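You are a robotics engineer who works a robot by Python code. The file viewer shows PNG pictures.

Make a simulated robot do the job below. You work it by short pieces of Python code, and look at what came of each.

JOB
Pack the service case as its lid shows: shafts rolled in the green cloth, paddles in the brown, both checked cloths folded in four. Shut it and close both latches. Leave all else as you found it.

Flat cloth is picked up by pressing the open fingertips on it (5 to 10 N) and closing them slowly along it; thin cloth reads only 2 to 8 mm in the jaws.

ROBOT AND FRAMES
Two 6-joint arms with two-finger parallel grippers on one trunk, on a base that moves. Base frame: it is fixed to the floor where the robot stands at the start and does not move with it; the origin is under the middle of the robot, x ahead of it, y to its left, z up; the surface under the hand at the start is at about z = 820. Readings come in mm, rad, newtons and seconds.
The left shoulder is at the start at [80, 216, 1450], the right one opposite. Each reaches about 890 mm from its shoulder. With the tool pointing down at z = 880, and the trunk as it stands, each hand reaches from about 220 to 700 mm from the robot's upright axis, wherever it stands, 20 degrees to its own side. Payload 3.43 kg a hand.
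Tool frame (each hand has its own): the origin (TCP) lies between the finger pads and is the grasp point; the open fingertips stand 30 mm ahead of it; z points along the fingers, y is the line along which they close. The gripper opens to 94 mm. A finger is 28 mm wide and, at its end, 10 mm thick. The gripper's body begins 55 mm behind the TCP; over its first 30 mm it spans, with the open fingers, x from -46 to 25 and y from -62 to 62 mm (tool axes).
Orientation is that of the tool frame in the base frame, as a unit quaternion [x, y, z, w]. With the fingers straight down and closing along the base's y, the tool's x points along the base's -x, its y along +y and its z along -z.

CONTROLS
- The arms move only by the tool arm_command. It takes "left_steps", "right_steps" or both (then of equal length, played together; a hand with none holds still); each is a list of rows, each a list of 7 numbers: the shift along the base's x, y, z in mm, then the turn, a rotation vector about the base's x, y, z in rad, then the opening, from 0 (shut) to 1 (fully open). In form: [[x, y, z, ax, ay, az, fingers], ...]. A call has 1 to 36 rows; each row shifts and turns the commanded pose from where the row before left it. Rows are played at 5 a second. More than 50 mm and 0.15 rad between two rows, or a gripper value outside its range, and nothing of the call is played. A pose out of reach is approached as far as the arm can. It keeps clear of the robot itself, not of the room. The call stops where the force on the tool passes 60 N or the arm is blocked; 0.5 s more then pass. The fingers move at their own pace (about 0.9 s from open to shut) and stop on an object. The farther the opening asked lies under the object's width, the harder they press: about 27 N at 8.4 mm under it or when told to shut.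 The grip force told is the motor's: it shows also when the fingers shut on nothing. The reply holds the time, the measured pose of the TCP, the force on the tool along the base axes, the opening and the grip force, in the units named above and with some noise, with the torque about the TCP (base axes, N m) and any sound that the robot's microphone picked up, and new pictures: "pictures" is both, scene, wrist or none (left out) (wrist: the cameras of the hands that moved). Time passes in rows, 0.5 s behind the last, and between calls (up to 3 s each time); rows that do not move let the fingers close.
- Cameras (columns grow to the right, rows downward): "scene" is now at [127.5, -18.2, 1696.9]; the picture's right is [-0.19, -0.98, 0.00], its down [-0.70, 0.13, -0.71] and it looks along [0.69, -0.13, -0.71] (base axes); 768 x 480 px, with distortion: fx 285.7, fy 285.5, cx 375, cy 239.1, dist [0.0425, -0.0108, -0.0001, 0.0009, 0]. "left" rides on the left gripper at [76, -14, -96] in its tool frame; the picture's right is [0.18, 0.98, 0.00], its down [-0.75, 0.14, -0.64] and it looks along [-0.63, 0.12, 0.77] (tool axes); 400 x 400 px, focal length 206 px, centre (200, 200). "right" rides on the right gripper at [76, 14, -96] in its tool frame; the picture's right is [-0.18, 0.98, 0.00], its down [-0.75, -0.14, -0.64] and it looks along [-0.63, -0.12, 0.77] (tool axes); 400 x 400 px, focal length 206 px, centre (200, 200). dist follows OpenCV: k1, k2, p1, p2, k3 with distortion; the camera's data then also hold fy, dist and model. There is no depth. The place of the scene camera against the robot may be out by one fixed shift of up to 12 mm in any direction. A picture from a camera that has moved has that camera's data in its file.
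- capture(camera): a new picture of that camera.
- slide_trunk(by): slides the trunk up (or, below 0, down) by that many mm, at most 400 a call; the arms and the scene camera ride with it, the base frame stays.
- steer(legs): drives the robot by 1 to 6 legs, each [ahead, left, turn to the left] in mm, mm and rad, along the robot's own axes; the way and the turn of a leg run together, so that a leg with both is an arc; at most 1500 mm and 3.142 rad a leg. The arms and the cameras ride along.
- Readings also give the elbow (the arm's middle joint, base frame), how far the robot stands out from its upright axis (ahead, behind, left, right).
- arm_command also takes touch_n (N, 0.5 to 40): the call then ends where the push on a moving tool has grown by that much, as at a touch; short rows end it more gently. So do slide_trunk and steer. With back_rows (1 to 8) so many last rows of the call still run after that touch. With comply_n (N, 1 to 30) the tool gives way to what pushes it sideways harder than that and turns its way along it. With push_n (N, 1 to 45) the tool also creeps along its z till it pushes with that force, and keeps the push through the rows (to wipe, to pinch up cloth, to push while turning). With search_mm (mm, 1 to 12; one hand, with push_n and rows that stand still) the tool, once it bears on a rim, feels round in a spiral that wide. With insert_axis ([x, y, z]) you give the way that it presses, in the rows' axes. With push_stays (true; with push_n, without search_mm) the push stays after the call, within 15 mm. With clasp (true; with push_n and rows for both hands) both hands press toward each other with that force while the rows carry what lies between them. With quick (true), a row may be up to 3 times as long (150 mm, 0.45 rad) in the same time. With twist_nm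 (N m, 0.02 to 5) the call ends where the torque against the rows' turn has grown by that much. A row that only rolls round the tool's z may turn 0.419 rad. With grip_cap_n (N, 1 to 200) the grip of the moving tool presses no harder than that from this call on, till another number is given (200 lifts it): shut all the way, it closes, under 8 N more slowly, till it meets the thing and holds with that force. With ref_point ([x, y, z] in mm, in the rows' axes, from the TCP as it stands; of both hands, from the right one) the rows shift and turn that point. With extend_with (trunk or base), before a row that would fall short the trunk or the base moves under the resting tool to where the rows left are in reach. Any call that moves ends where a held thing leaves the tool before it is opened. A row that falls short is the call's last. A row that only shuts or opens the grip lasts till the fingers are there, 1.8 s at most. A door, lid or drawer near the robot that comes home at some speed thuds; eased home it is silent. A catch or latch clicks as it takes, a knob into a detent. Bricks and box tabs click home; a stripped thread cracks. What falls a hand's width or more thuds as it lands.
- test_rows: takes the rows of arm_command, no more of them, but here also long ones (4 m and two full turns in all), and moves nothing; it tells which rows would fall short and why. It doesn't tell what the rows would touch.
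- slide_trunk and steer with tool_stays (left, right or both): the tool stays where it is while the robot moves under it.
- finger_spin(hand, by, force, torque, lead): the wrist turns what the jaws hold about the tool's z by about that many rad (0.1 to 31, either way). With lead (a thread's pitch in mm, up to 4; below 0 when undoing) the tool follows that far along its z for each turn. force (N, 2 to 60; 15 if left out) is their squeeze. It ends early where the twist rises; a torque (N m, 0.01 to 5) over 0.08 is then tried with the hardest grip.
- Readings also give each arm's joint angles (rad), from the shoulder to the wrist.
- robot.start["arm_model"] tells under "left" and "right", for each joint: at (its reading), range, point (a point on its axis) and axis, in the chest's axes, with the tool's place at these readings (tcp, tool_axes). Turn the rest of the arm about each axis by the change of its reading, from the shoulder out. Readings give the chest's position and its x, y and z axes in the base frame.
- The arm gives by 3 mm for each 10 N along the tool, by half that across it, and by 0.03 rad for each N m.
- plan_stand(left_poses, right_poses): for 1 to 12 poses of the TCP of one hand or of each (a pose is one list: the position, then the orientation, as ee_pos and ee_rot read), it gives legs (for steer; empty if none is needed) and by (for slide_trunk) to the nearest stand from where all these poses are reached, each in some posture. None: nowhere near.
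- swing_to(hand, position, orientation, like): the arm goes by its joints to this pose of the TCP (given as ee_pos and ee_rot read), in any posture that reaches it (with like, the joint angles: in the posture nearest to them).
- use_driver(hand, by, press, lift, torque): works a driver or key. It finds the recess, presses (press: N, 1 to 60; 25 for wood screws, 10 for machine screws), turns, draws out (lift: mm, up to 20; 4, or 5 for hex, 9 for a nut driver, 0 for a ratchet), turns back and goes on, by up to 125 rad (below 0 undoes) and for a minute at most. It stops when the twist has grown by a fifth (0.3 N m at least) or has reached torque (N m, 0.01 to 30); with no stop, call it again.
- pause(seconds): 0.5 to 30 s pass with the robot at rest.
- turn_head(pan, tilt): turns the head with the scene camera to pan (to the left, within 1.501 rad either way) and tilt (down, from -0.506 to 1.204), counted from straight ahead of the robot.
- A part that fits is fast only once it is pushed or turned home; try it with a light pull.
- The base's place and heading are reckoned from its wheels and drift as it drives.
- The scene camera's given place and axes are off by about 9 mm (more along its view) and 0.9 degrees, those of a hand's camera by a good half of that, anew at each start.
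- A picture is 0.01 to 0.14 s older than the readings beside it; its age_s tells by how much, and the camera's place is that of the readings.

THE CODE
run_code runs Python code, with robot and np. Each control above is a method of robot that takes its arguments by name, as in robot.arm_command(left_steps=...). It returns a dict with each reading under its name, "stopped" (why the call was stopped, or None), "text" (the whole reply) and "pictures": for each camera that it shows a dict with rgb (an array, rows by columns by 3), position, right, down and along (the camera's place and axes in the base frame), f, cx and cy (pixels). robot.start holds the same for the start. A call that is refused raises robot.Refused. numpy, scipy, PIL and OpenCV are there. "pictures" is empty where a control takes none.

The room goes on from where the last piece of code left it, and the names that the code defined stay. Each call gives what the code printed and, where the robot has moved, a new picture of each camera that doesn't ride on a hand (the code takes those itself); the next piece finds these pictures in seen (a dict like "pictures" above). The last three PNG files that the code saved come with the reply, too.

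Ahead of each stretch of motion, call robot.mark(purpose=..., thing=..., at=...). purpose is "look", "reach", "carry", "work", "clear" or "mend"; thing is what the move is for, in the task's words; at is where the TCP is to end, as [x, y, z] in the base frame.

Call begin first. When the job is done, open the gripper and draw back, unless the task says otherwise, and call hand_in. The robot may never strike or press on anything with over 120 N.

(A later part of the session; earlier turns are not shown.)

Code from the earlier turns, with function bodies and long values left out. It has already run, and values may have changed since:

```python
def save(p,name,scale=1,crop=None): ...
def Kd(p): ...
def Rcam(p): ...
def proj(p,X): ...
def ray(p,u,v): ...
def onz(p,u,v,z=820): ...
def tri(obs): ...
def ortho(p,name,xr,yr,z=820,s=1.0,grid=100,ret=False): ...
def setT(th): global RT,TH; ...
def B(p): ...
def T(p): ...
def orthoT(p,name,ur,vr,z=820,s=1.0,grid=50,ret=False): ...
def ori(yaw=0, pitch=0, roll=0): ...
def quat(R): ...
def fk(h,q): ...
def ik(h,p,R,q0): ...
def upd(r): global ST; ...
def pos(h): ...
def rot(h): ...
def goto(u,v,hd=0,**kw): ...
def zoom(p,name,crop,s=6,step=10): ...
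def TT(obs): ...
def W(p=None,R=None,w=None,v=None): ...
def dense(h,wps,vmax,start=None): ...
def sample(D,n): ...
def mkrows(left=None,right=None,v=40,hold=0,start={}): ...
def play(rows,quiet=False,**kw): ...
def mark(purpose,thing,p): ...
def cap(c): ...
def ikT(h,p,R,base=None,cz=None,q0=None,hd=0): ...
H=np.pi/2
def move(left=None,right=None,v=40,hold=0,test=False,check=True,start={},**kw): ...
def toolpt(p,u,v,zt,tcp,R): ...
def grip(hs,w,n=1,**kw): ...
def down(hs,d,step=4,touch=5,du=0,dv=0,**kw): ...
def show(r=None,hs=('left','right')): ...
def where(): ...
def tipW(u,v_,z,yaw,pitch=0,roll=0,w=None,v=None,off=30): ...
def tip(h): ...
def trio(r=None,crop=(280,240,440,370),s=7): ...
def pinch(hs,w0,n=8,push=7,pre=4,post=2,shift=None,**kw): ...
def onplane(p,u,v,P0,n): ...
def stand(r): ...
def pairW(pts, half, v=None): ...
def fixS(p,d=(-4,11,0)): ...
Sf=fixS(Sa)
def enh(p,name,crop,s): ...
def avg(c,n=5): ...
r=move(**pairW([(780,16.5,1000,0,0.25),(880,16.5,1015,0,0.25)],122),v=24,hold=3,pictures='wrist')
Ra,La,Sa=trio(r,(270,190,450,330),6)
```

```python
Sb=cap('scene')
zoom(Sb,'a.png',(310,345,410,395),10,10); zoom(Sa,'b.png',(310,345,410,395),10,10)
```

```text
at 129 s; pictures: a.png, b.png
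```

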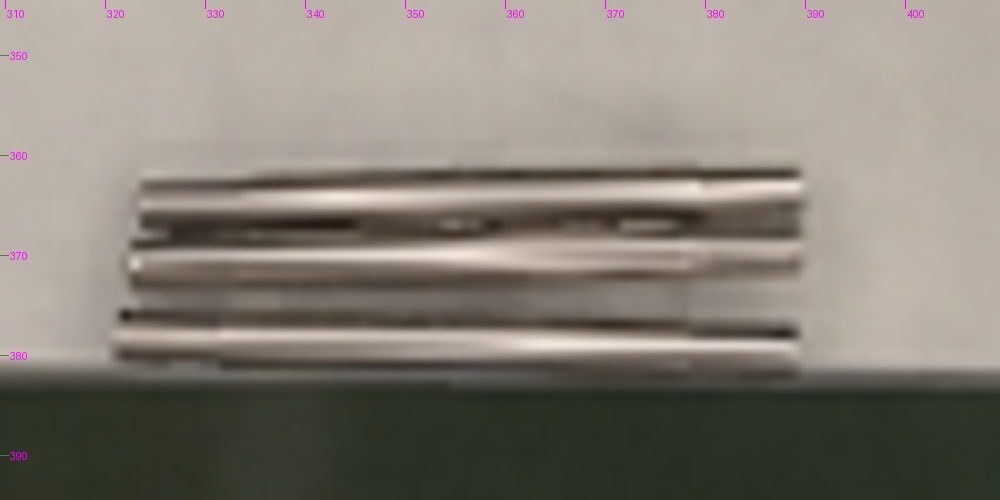

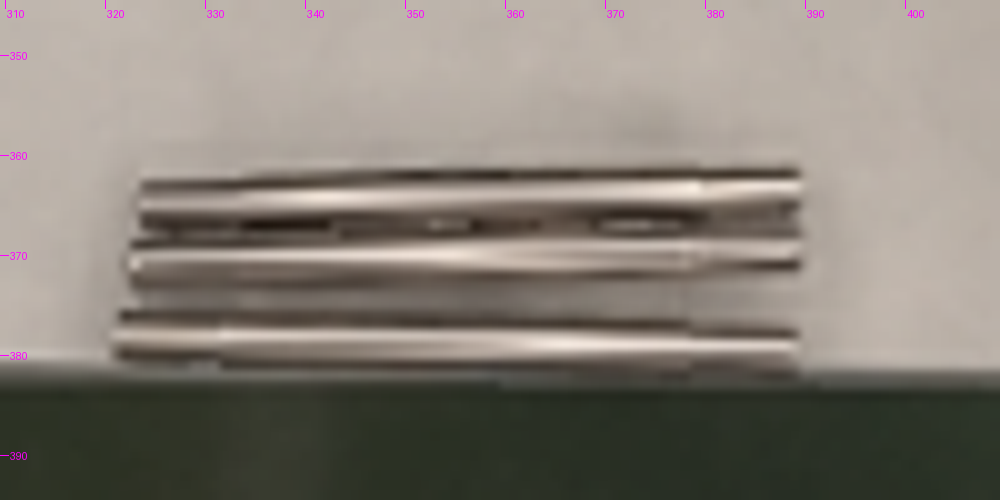

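```python
def prof(p): return np.asarray(p['rgb']).astype(float)[352:392,328:386].mean((1,2))
Sc=cap('scene')
a,b,c=prof(Sa),prof(Sb),prof(Sc)
g=np.gradient(a)
for nm,x in (('b',b),('c',c)):
    print(nm,'shift px all',np.dot(a-x-(a-x).mean(),g)/np.dot(g,g),'near shaft',np.dot((a-x)[22:29],g[22:29])/np.dot(g[22:29],g[22:29]))
print([T(onz(Sb,*uv,829)).round(0) for uv in [(389.5,364),(389.5,369.7),(389.3,379.3),(323.5,364.5),(322.5,370.7),(321,378)]],'edge',T(onz(Sb,400,381.6,822)),T(onz(Sb,315,380.8,822)))
print('cloth bottom if hanging at u=873:',[onplane(Sb,*uv,(873-5,0,0),np.array([1,0,0.])).round(0) for uv in [(312,264.5),(355,264),(398,263),(405,256),(355,253)]])
Rlatch,Llatch=Ra,La
```

```text
b shift px all 0.0603649607636419 near shaft 0.0507186706847337
c shift px all 0.06171671546775464 near shaft 0.045872410295264746
[array([595., -81., 829.]), array([580., -81., 829.]), array([556., -79., 829.]), array([594., 102., 829.]), array([579., 103., 829.]), array([561., 105., 829.])] edge [ 551.9606634  -108.38315571  822.        ] [555.18034832 121.92745619 822.        ]
cloth bottom if hanging at u=873: [array([868., 155., 909.]), array([868.,  20., 911.]), array([ 868., -114.,  916.]), array([ 868., -132.,  957.]), array([868.,  17., 974.])]
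at 132 s; pictures: none, as the robot has not moved
```

```python
r=move(**pairW([(872,16.5,935,0,0.15),(835,16.5,898,0,0.1,None,16),(780,16.5,852,0,0.1,None,16),(748,16.5,832,0,0.1,None,12)],122),v=24,pictures='wrist')
Ra,La,Sa=trio(r,(270,250,450,390),6)
```

```text
left uvz [744.7 138.6 861.7] z [ 0.1  -0.   -0.99] y [ 0.99 -0.    0.1 ] F [ 0.2 -2.6  1.2] w 6.3 g 26.7 q [-0.1  -0.01  0.    1.63 -0.01 -1.52 -1.47]
right uvz [ 745.  -105.3  861.1] z [ 0.11 -0.   -0.99] y [-0.99  0.   -0.11] F [-0.2  0.8 -0.3] w 6.3 g 23.5 q [-0.41  0.07  0.    1.53 -0.04 -1.51 -1.17]
at 139 s; pictures: scene, a.png, b.png, c.png
```

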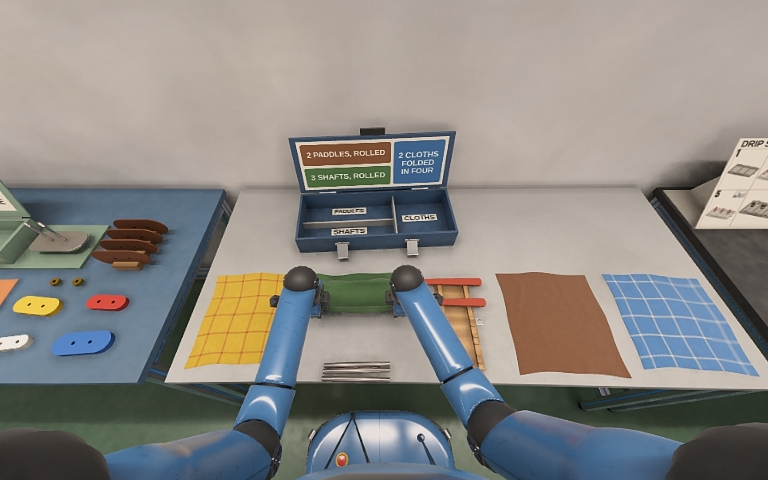

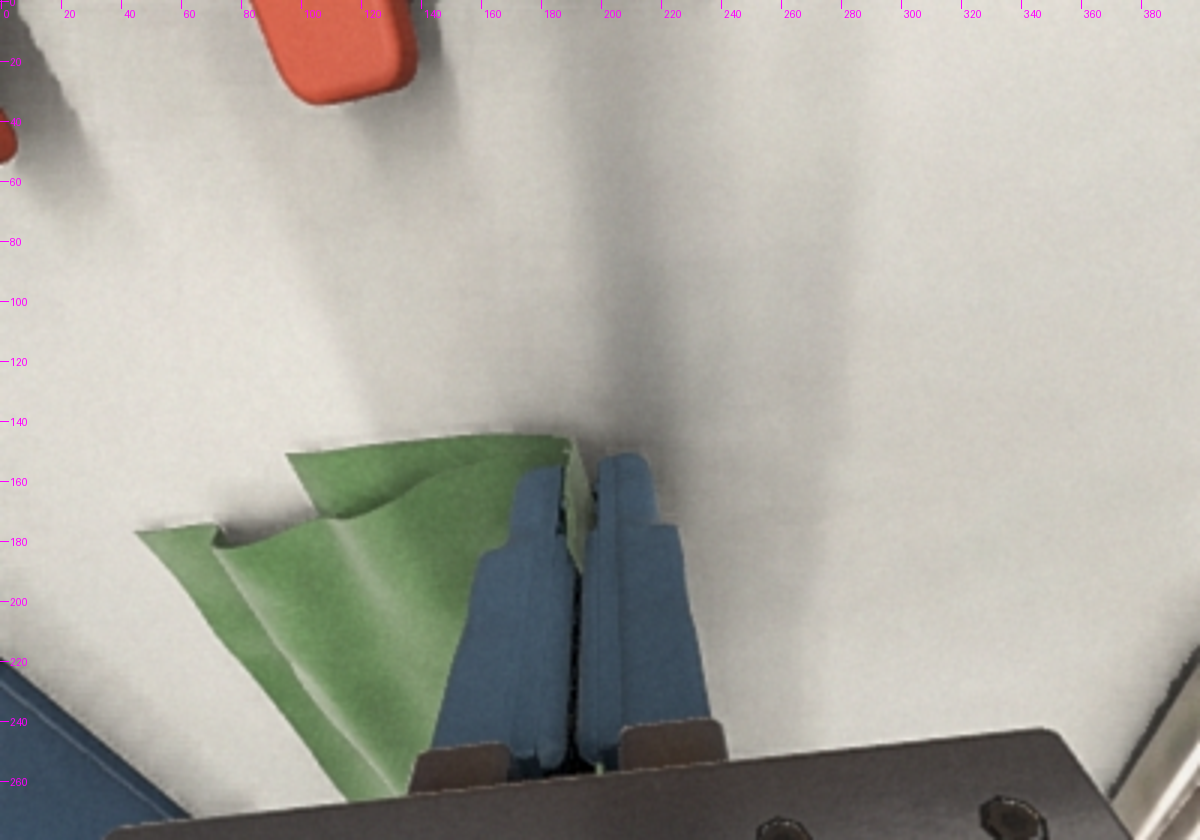

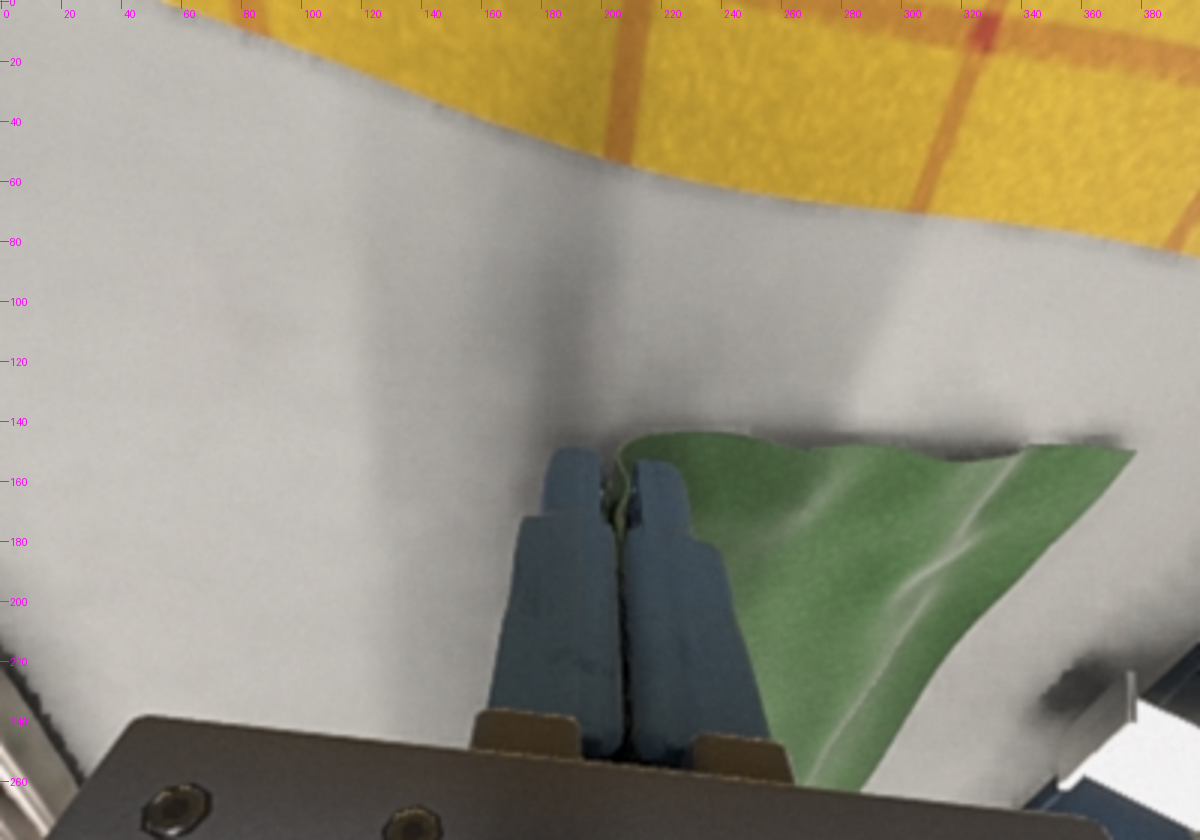

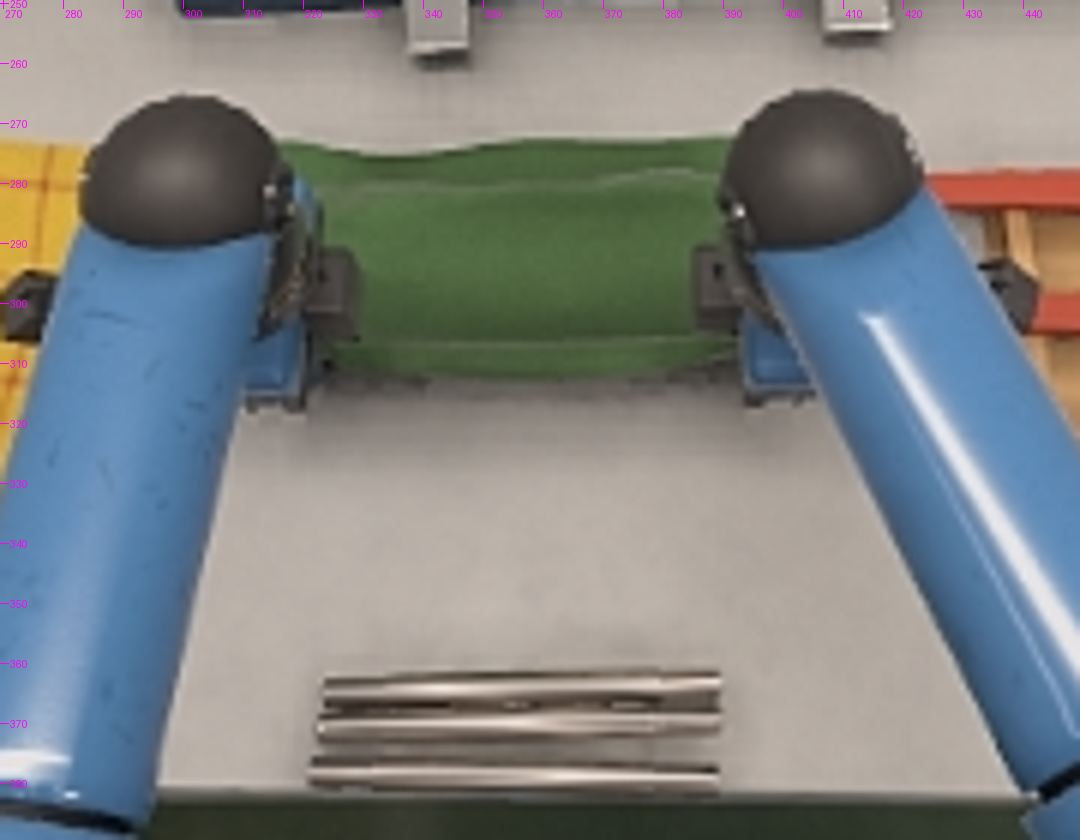

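```python
grip(['left','right'],30,2)
r=move(**pairW([(748,16.5,872,0,0.05,34,14)],122))
r=move(right=[W((810,-90,908),ori(H)),W((866,-72,885),w=34,v=20)],left=[W((810,125,908),ori(-H)),W((866,115,885),w=34,v=20)],v=25,pictures='wrist')
Ra,La,Sa=trio(r,(270,250,450,390),6)
orthoT(Ra,'a.png',(680,940),(-160,60),825,3.5,20);orthoT(La,'b.png',(680,940),(-20,200),825,3.5,20)
```

```text
left uvz [745.1 138.5 860.5] z [ 0.1  -0.   -0.99] y [ 0.99 -0.    0.1 ] F [ 0.1 -4.2 -0.9] w 30.1 g 0.0 q [-0.1  -0.01  0.    1.63 -0.01 -1.51 -1.47]
right uvz [ 745.2 -105.2  860.8] z [ 0.11  0.   -0.99] y [-0.99  0.   -0.11] F [-0.4  1.  -1. ] w 30.1 g 0.2 q [-0.41  0.08  0.    1.53 -0.04 -1.51 -1.17]
left uvz [746.2 138.4 901.8] z [ 0.05  0.   -1.  ] y [ 1.   -0.    0.05] F [-1.7 -3.  -1.1] w 33.2 g 0.0 q [-0.1   0.02  0.    1.72 -0.01 -1.7  -1.47]
right uvz [ 746.9 -105.7  901.9] z [ 0.05  0.   -1.  ] y [-1.   -0.   -0.05] F [-0.6  0.9 -1.3] w 33.9 g 0.2 q [-0.39  0.1   0.    1.63 -0.02 -1.68 -1.18]
left uvz [865.5 114.8 885.3] z [-0.  0. -1.] y [ 1. -0. -0.] F [-0.3 -3.  -2.2] w 33.2 g 0.0 q [-0.12  0.42  0.    1.14 -0.   -1.56 -1.45]
right uvz [865.1 -72.2 885.2] z [-0.01 -0.01 -1.  ] y [-1.   -0.    0.01] F [ 0.   1.4 -1.3] w 33.9 g 0.1 q [-0.36  0.53  0.    0.95 -0.   -1.49 -1.22]
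at 146 s; pictures: scene, c.png, a.png, b.png
```

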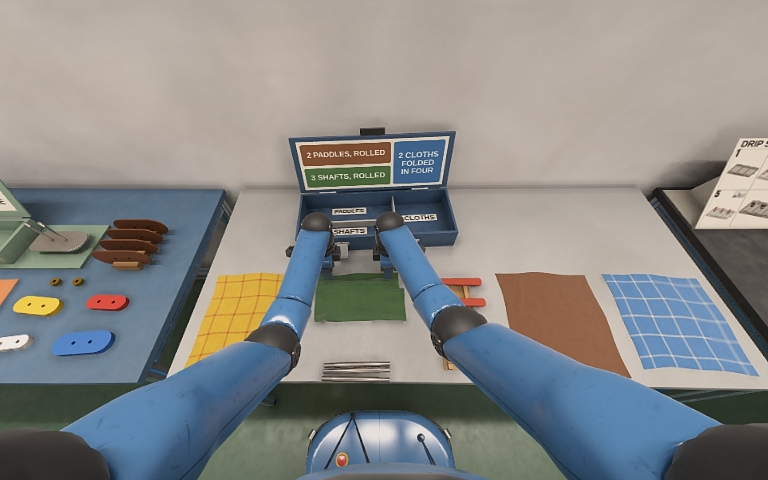

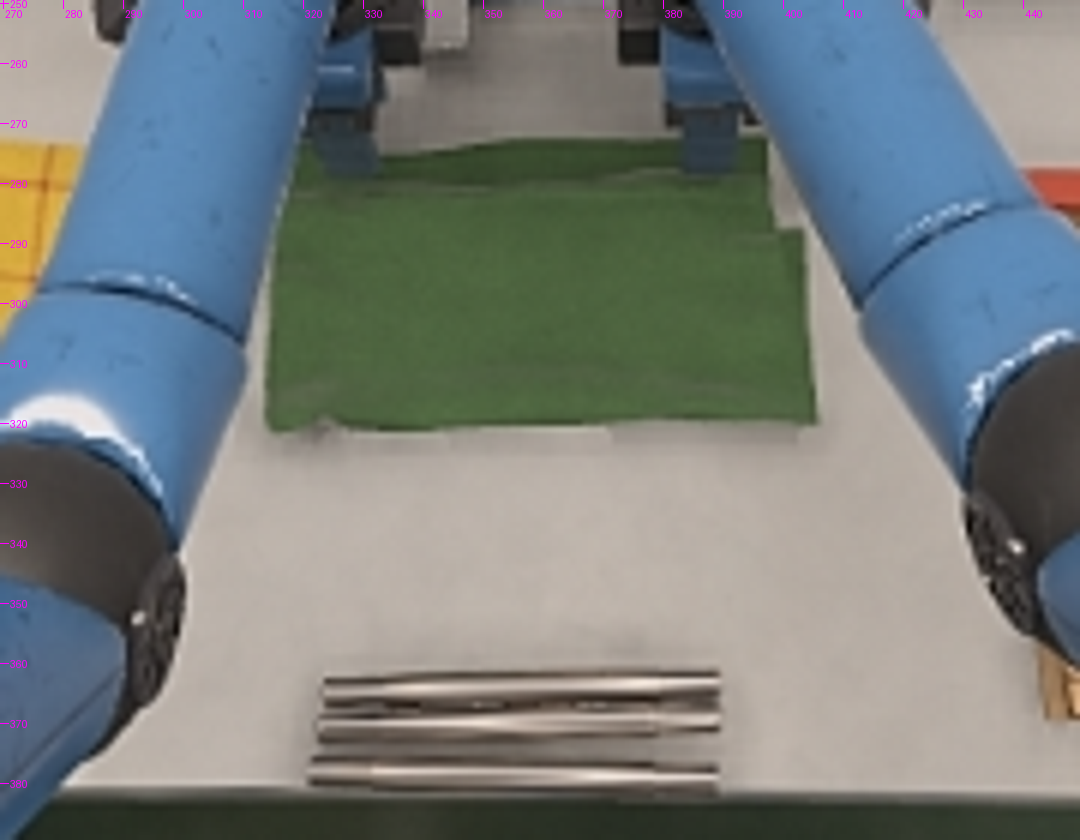

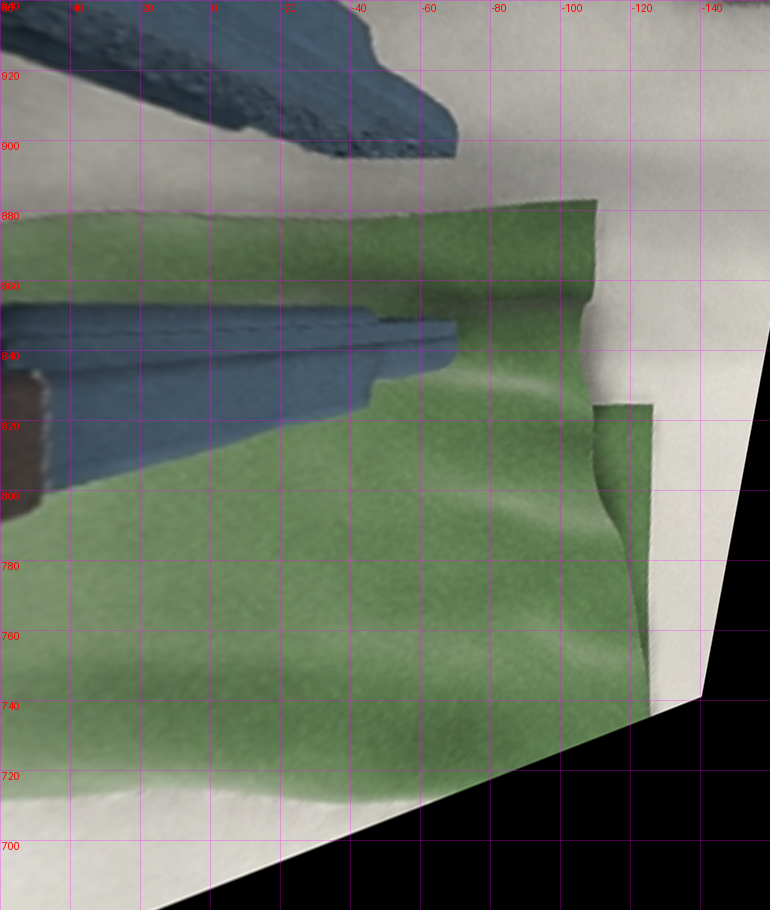

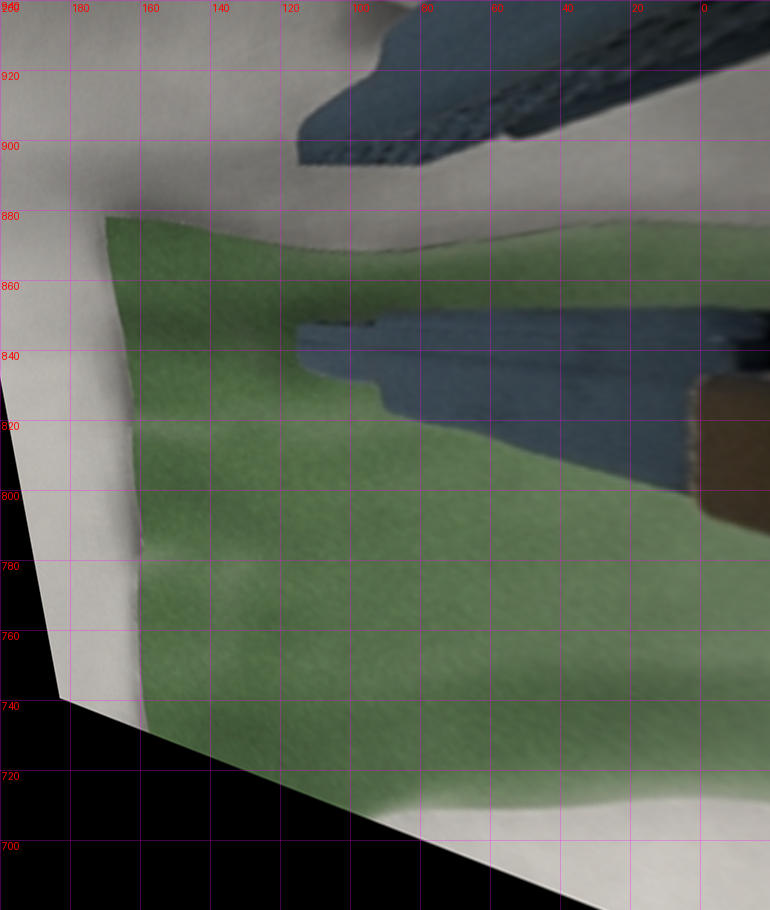

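```python
def pinch(hs,w0,step=5.5,push=7,pre=3,post=3,shift=None,wend=13,**kw):
    if isinstance(hs,str): hs=[hs]
    n=max(1,int(round((w0-wend)/step)))
    ws=[w0]*pre+list(np.linspace(w0,wend,n+1)[1:])+[wend]+[0]*post
    frac=np.zeros(len(ws)); dw=-np.diff([w0]+ws)/w0
    frac[1:]=dw[:-1]; 
    rows={}
    for h in hs:
        s=np.zeros(3) if shift is None else B(list(shift[h] if isinstance(shift,dict) else shift)+[0])
        rows[h+'_steps']=[[float(s[0]*f),float(s[1]*f),0,0,0,0,float(min(1,w/94))] for w,f in zip(ws,frac)]
    return play(rows,push_n=push,**kw)
r=move(right=[W((868,-72,855),ori(H),w=34)],left=[W((860,115,855),ori(-H),w=34)],v=12)
r=pinch(['left','right'],34,shift=(-12,0),pictures='wrist')
Ra,La,Sa=trio(r,(270,250,450,390),6)
```

```text
left uvz [860.4 114.9 854.6] z [-0.  0. -1.] y [ 1. -0. -0.] F [-0.5 -3.3  1.1] w 33.2 g 0.0 q [-0.12  0.42  0.    1.04 -0.   -1.46 -1.45]
right uvz [868.2 -72.  854.8] z [ 0.  0. -1.] y [-1. -0. -0.] F [0.7 1.7 0.2] w 33.9 g 0.0 q [-0.36  0.57  0.    0.79  0.   -1.35 -1.22]
left uvz [849.3 114.8 851.3] z [ 0.01 -0.   -1.  ] y [1.   0.   0.01] F [ 0.7 -2.9  6.2] w 8.0 g 17.3 q [-0.12  0.38  0.    1.09  0.   -1.46 -1.44]
right uvz [858.1 -71.9 851.6] z [ 0.01  0.   -1.  ] y [-1.    0.   -0.01] F [0.1 1.9 6. ] w 7.0 g 12.2 q [-0.36  0.53  0.    0.83  0.   -1.36 -1.21]
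at 155 s; pictures: scene, a.png, b.png, c.png
```

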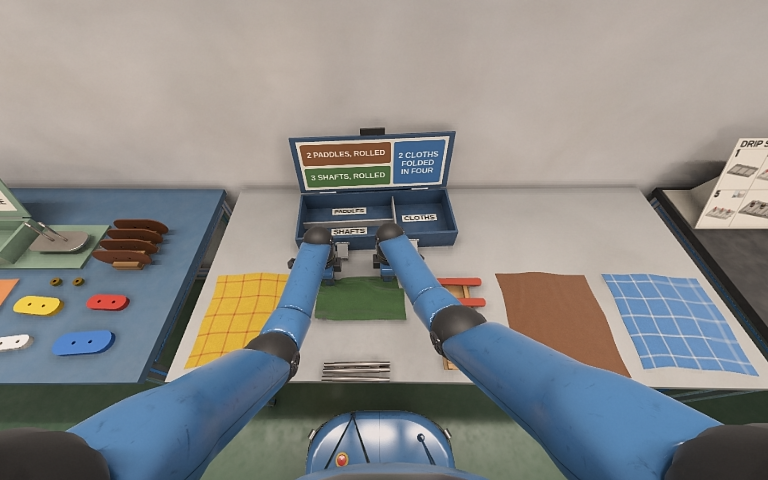

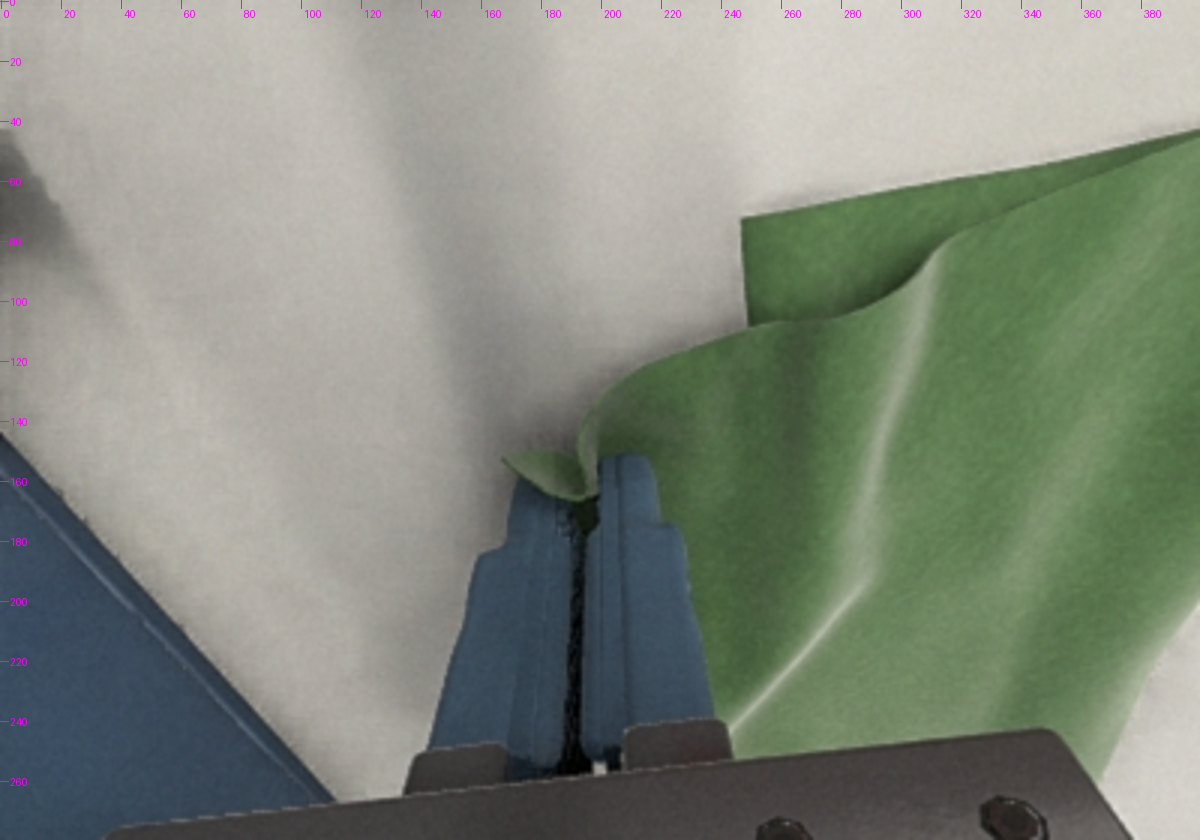

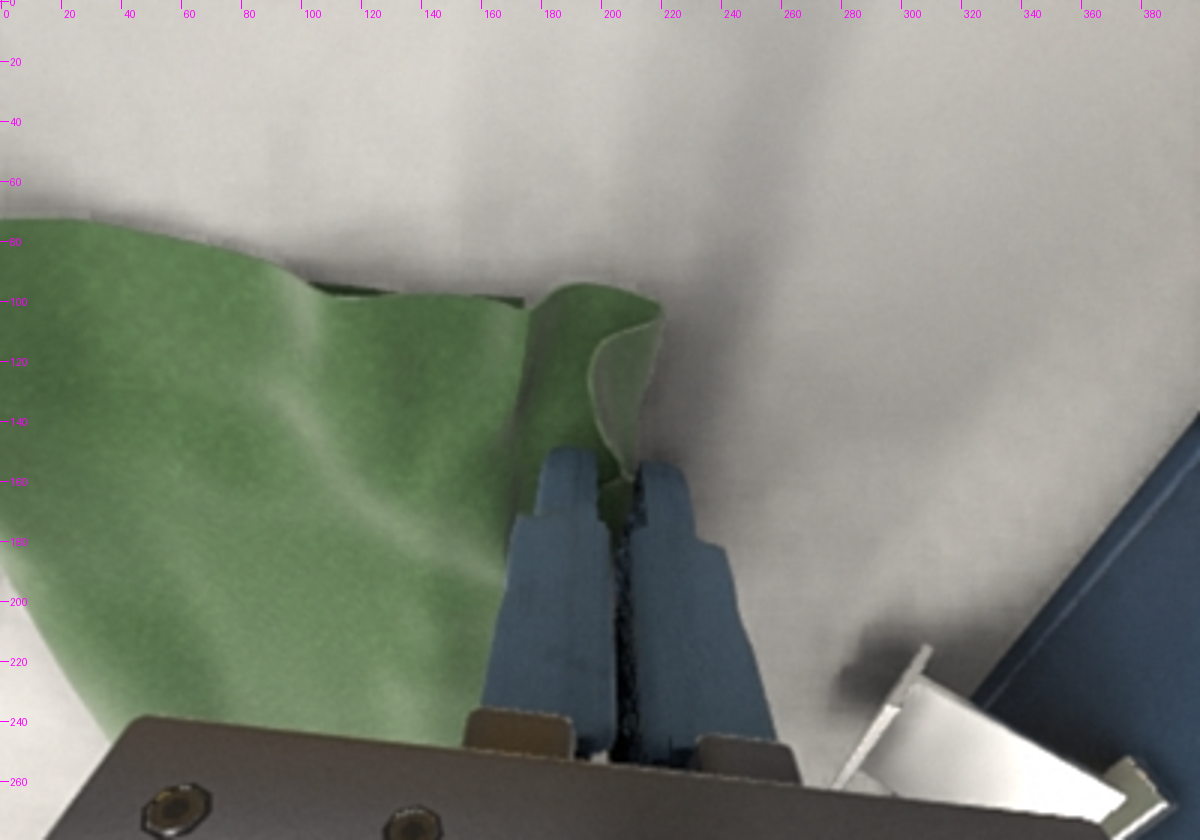

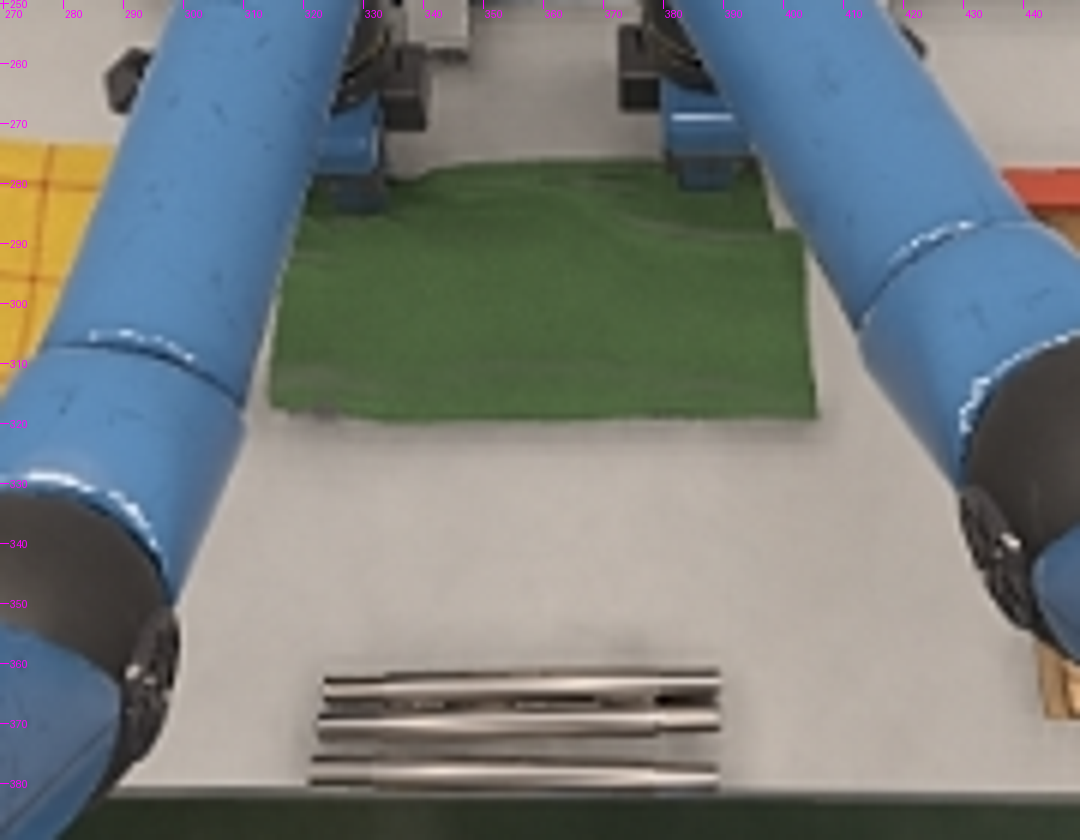

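```python
mark('mend','green cloth: lay it flat again',(630,-72,860))
r=move(**pairW([(840,21.5,880,0,0.05,None,18),(835,21.5,1000,0,0.3),(850,21.5,1090,0,0.5),(895,21.5,1118,0,0.55)],93.5),v=30,hold=3,pictures='wrist')
Ra,La,Sa=trio(r,(270,160,450,320),6)
print('cloth bottom:',[onplane(Sa,*uv,(890,0,0),np.array([1,0,0.])).round(0) for uv in [(355,260),(355,270),(355,280)]])
```

```text
left uvz [ 877.7  115.2 1140.4] z [ 0.52 -0.   -0.85] y [ 0.85 -0.    0.52] F [-2.7 -5.1  0.6] w 8.0 g 17.7 q [-0.15  0.33  0.    2.02 -0.08 -1.81 -1.46]
right uvz [ 877.6  -72.5 1140.2] z [ 0.51  0.   -0.86] y [-0.86  0.   -0.51] F [-0.5  1.5 -1.7] w 1.8 g 27.1 q [-0.43  0.41  0.    1.89 -0.22 -1.79 -1.25]
cloth bottom: [array([890.,  22., 899.]), array([890.,  25., 835.]), array([890.,  29., 762.])]
at 159 s; pictures: scene, a.png, b.png, c.png
```

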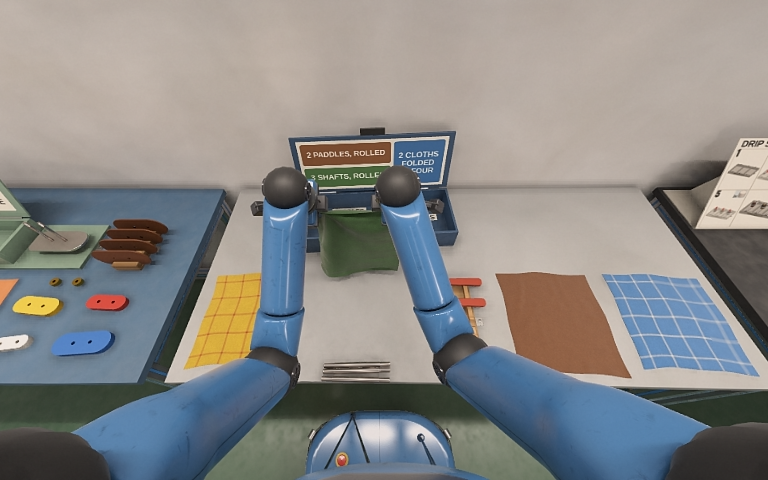

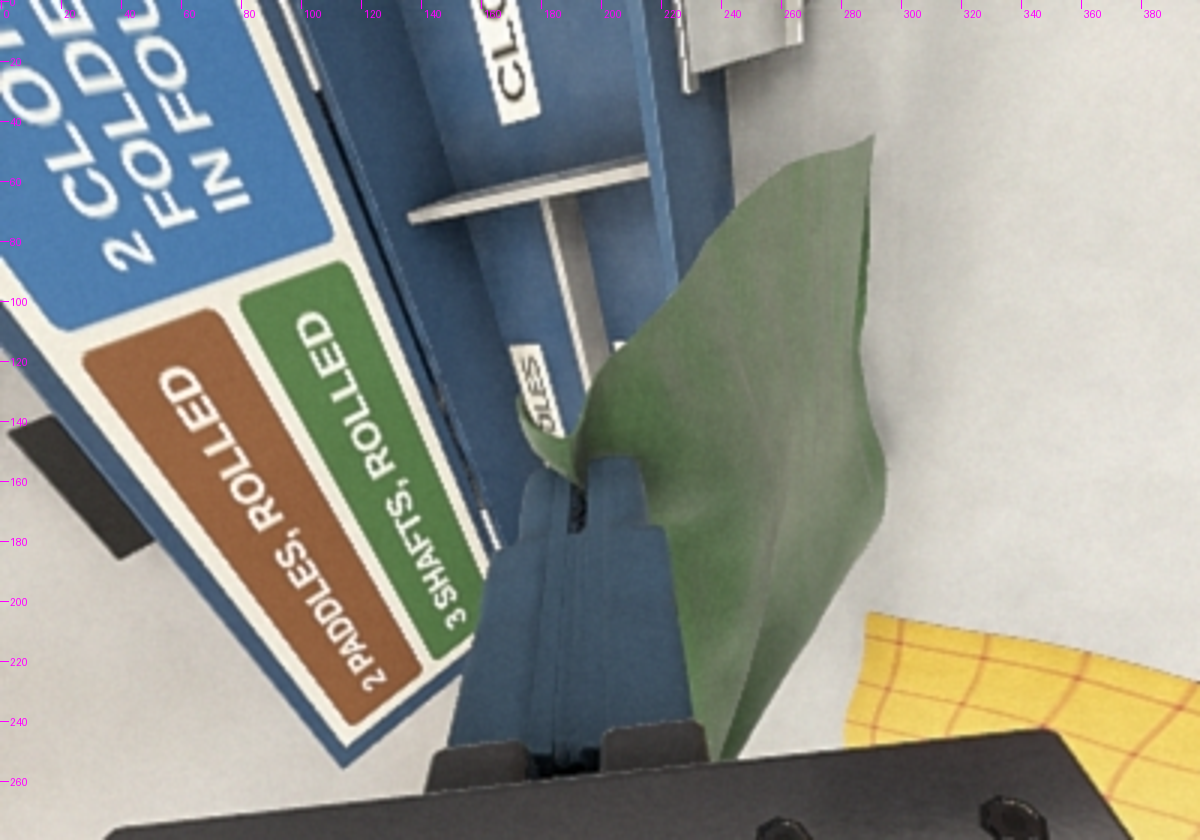

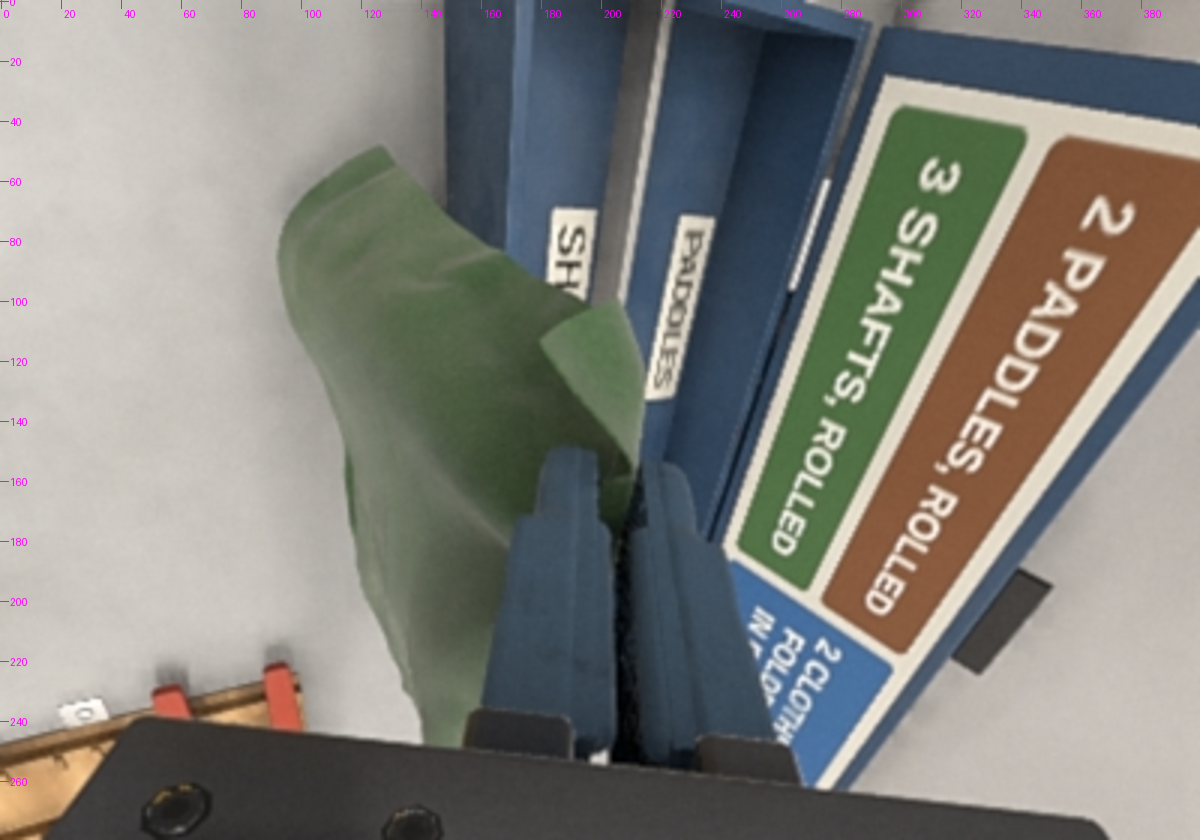

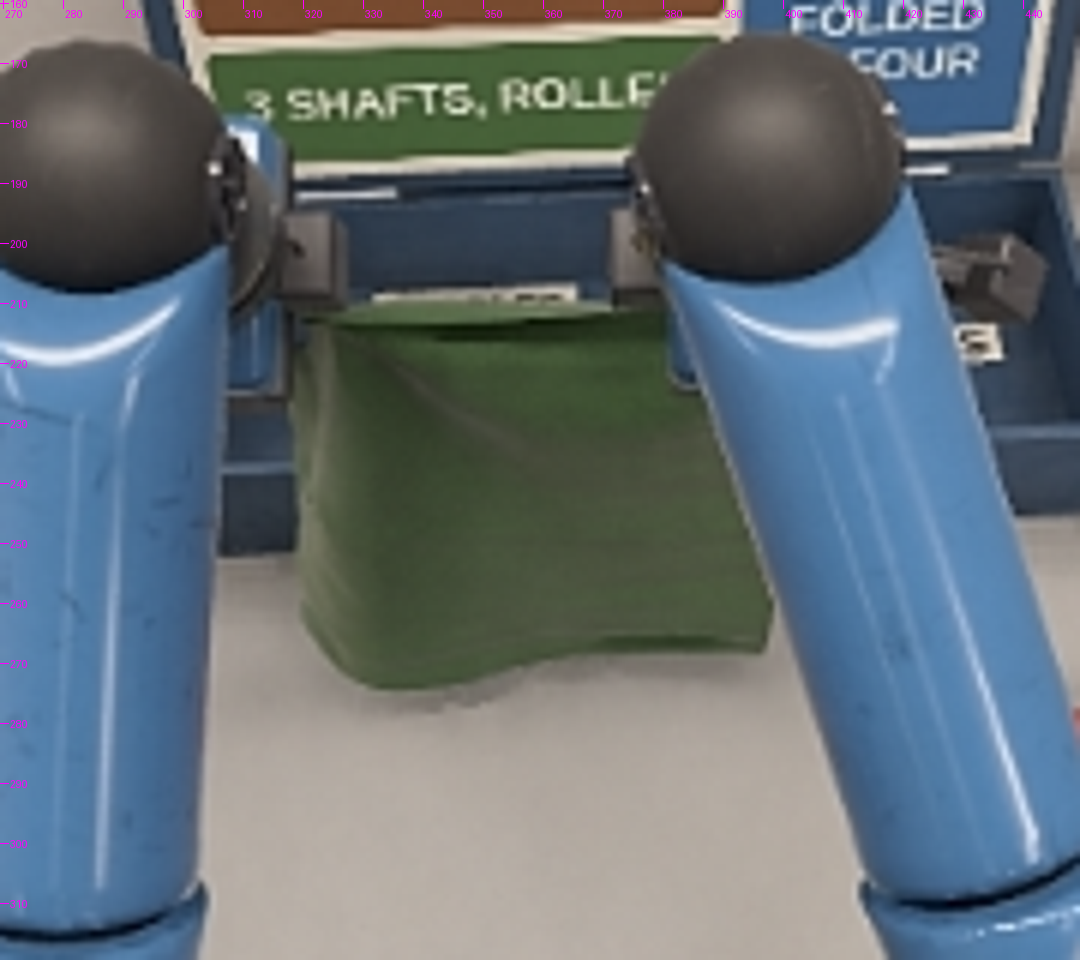

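```python
r=move(**pairW([(893,21.5,1098,0,0.52),(850,21.5,1062,0,0.45),(745,21.5,960,0,0.25),(665,21.5,880,0,0.05),(646,21.5,838,0,0,None,12)],95),v=22,pictures='wrist')
Ra,La,Sa=trio(r,(270,250,450,390),6)
```

```text
left uvz [646.  116.4 867.3] z [-0. -0. -1.] y [ 1.  0. -0.] F [-0.7 -3.2 -0.2] w 7.7 g 17.7 q [-0.21 -0.21  0.    1.85  0.   -1.64 -1.35]
right uvz [646.1 -72.7 867.6] z [ 0. -0. -1.] y [-1.  0. -0.] F [-0.7  1.9 -0.5] w 1.8 g 26.9 q [-0.59 -0.08  0.    1.72 -0.   -1.65 -0.98]
at 166 s; pictures: scene, a.png, b.png, c.png
```

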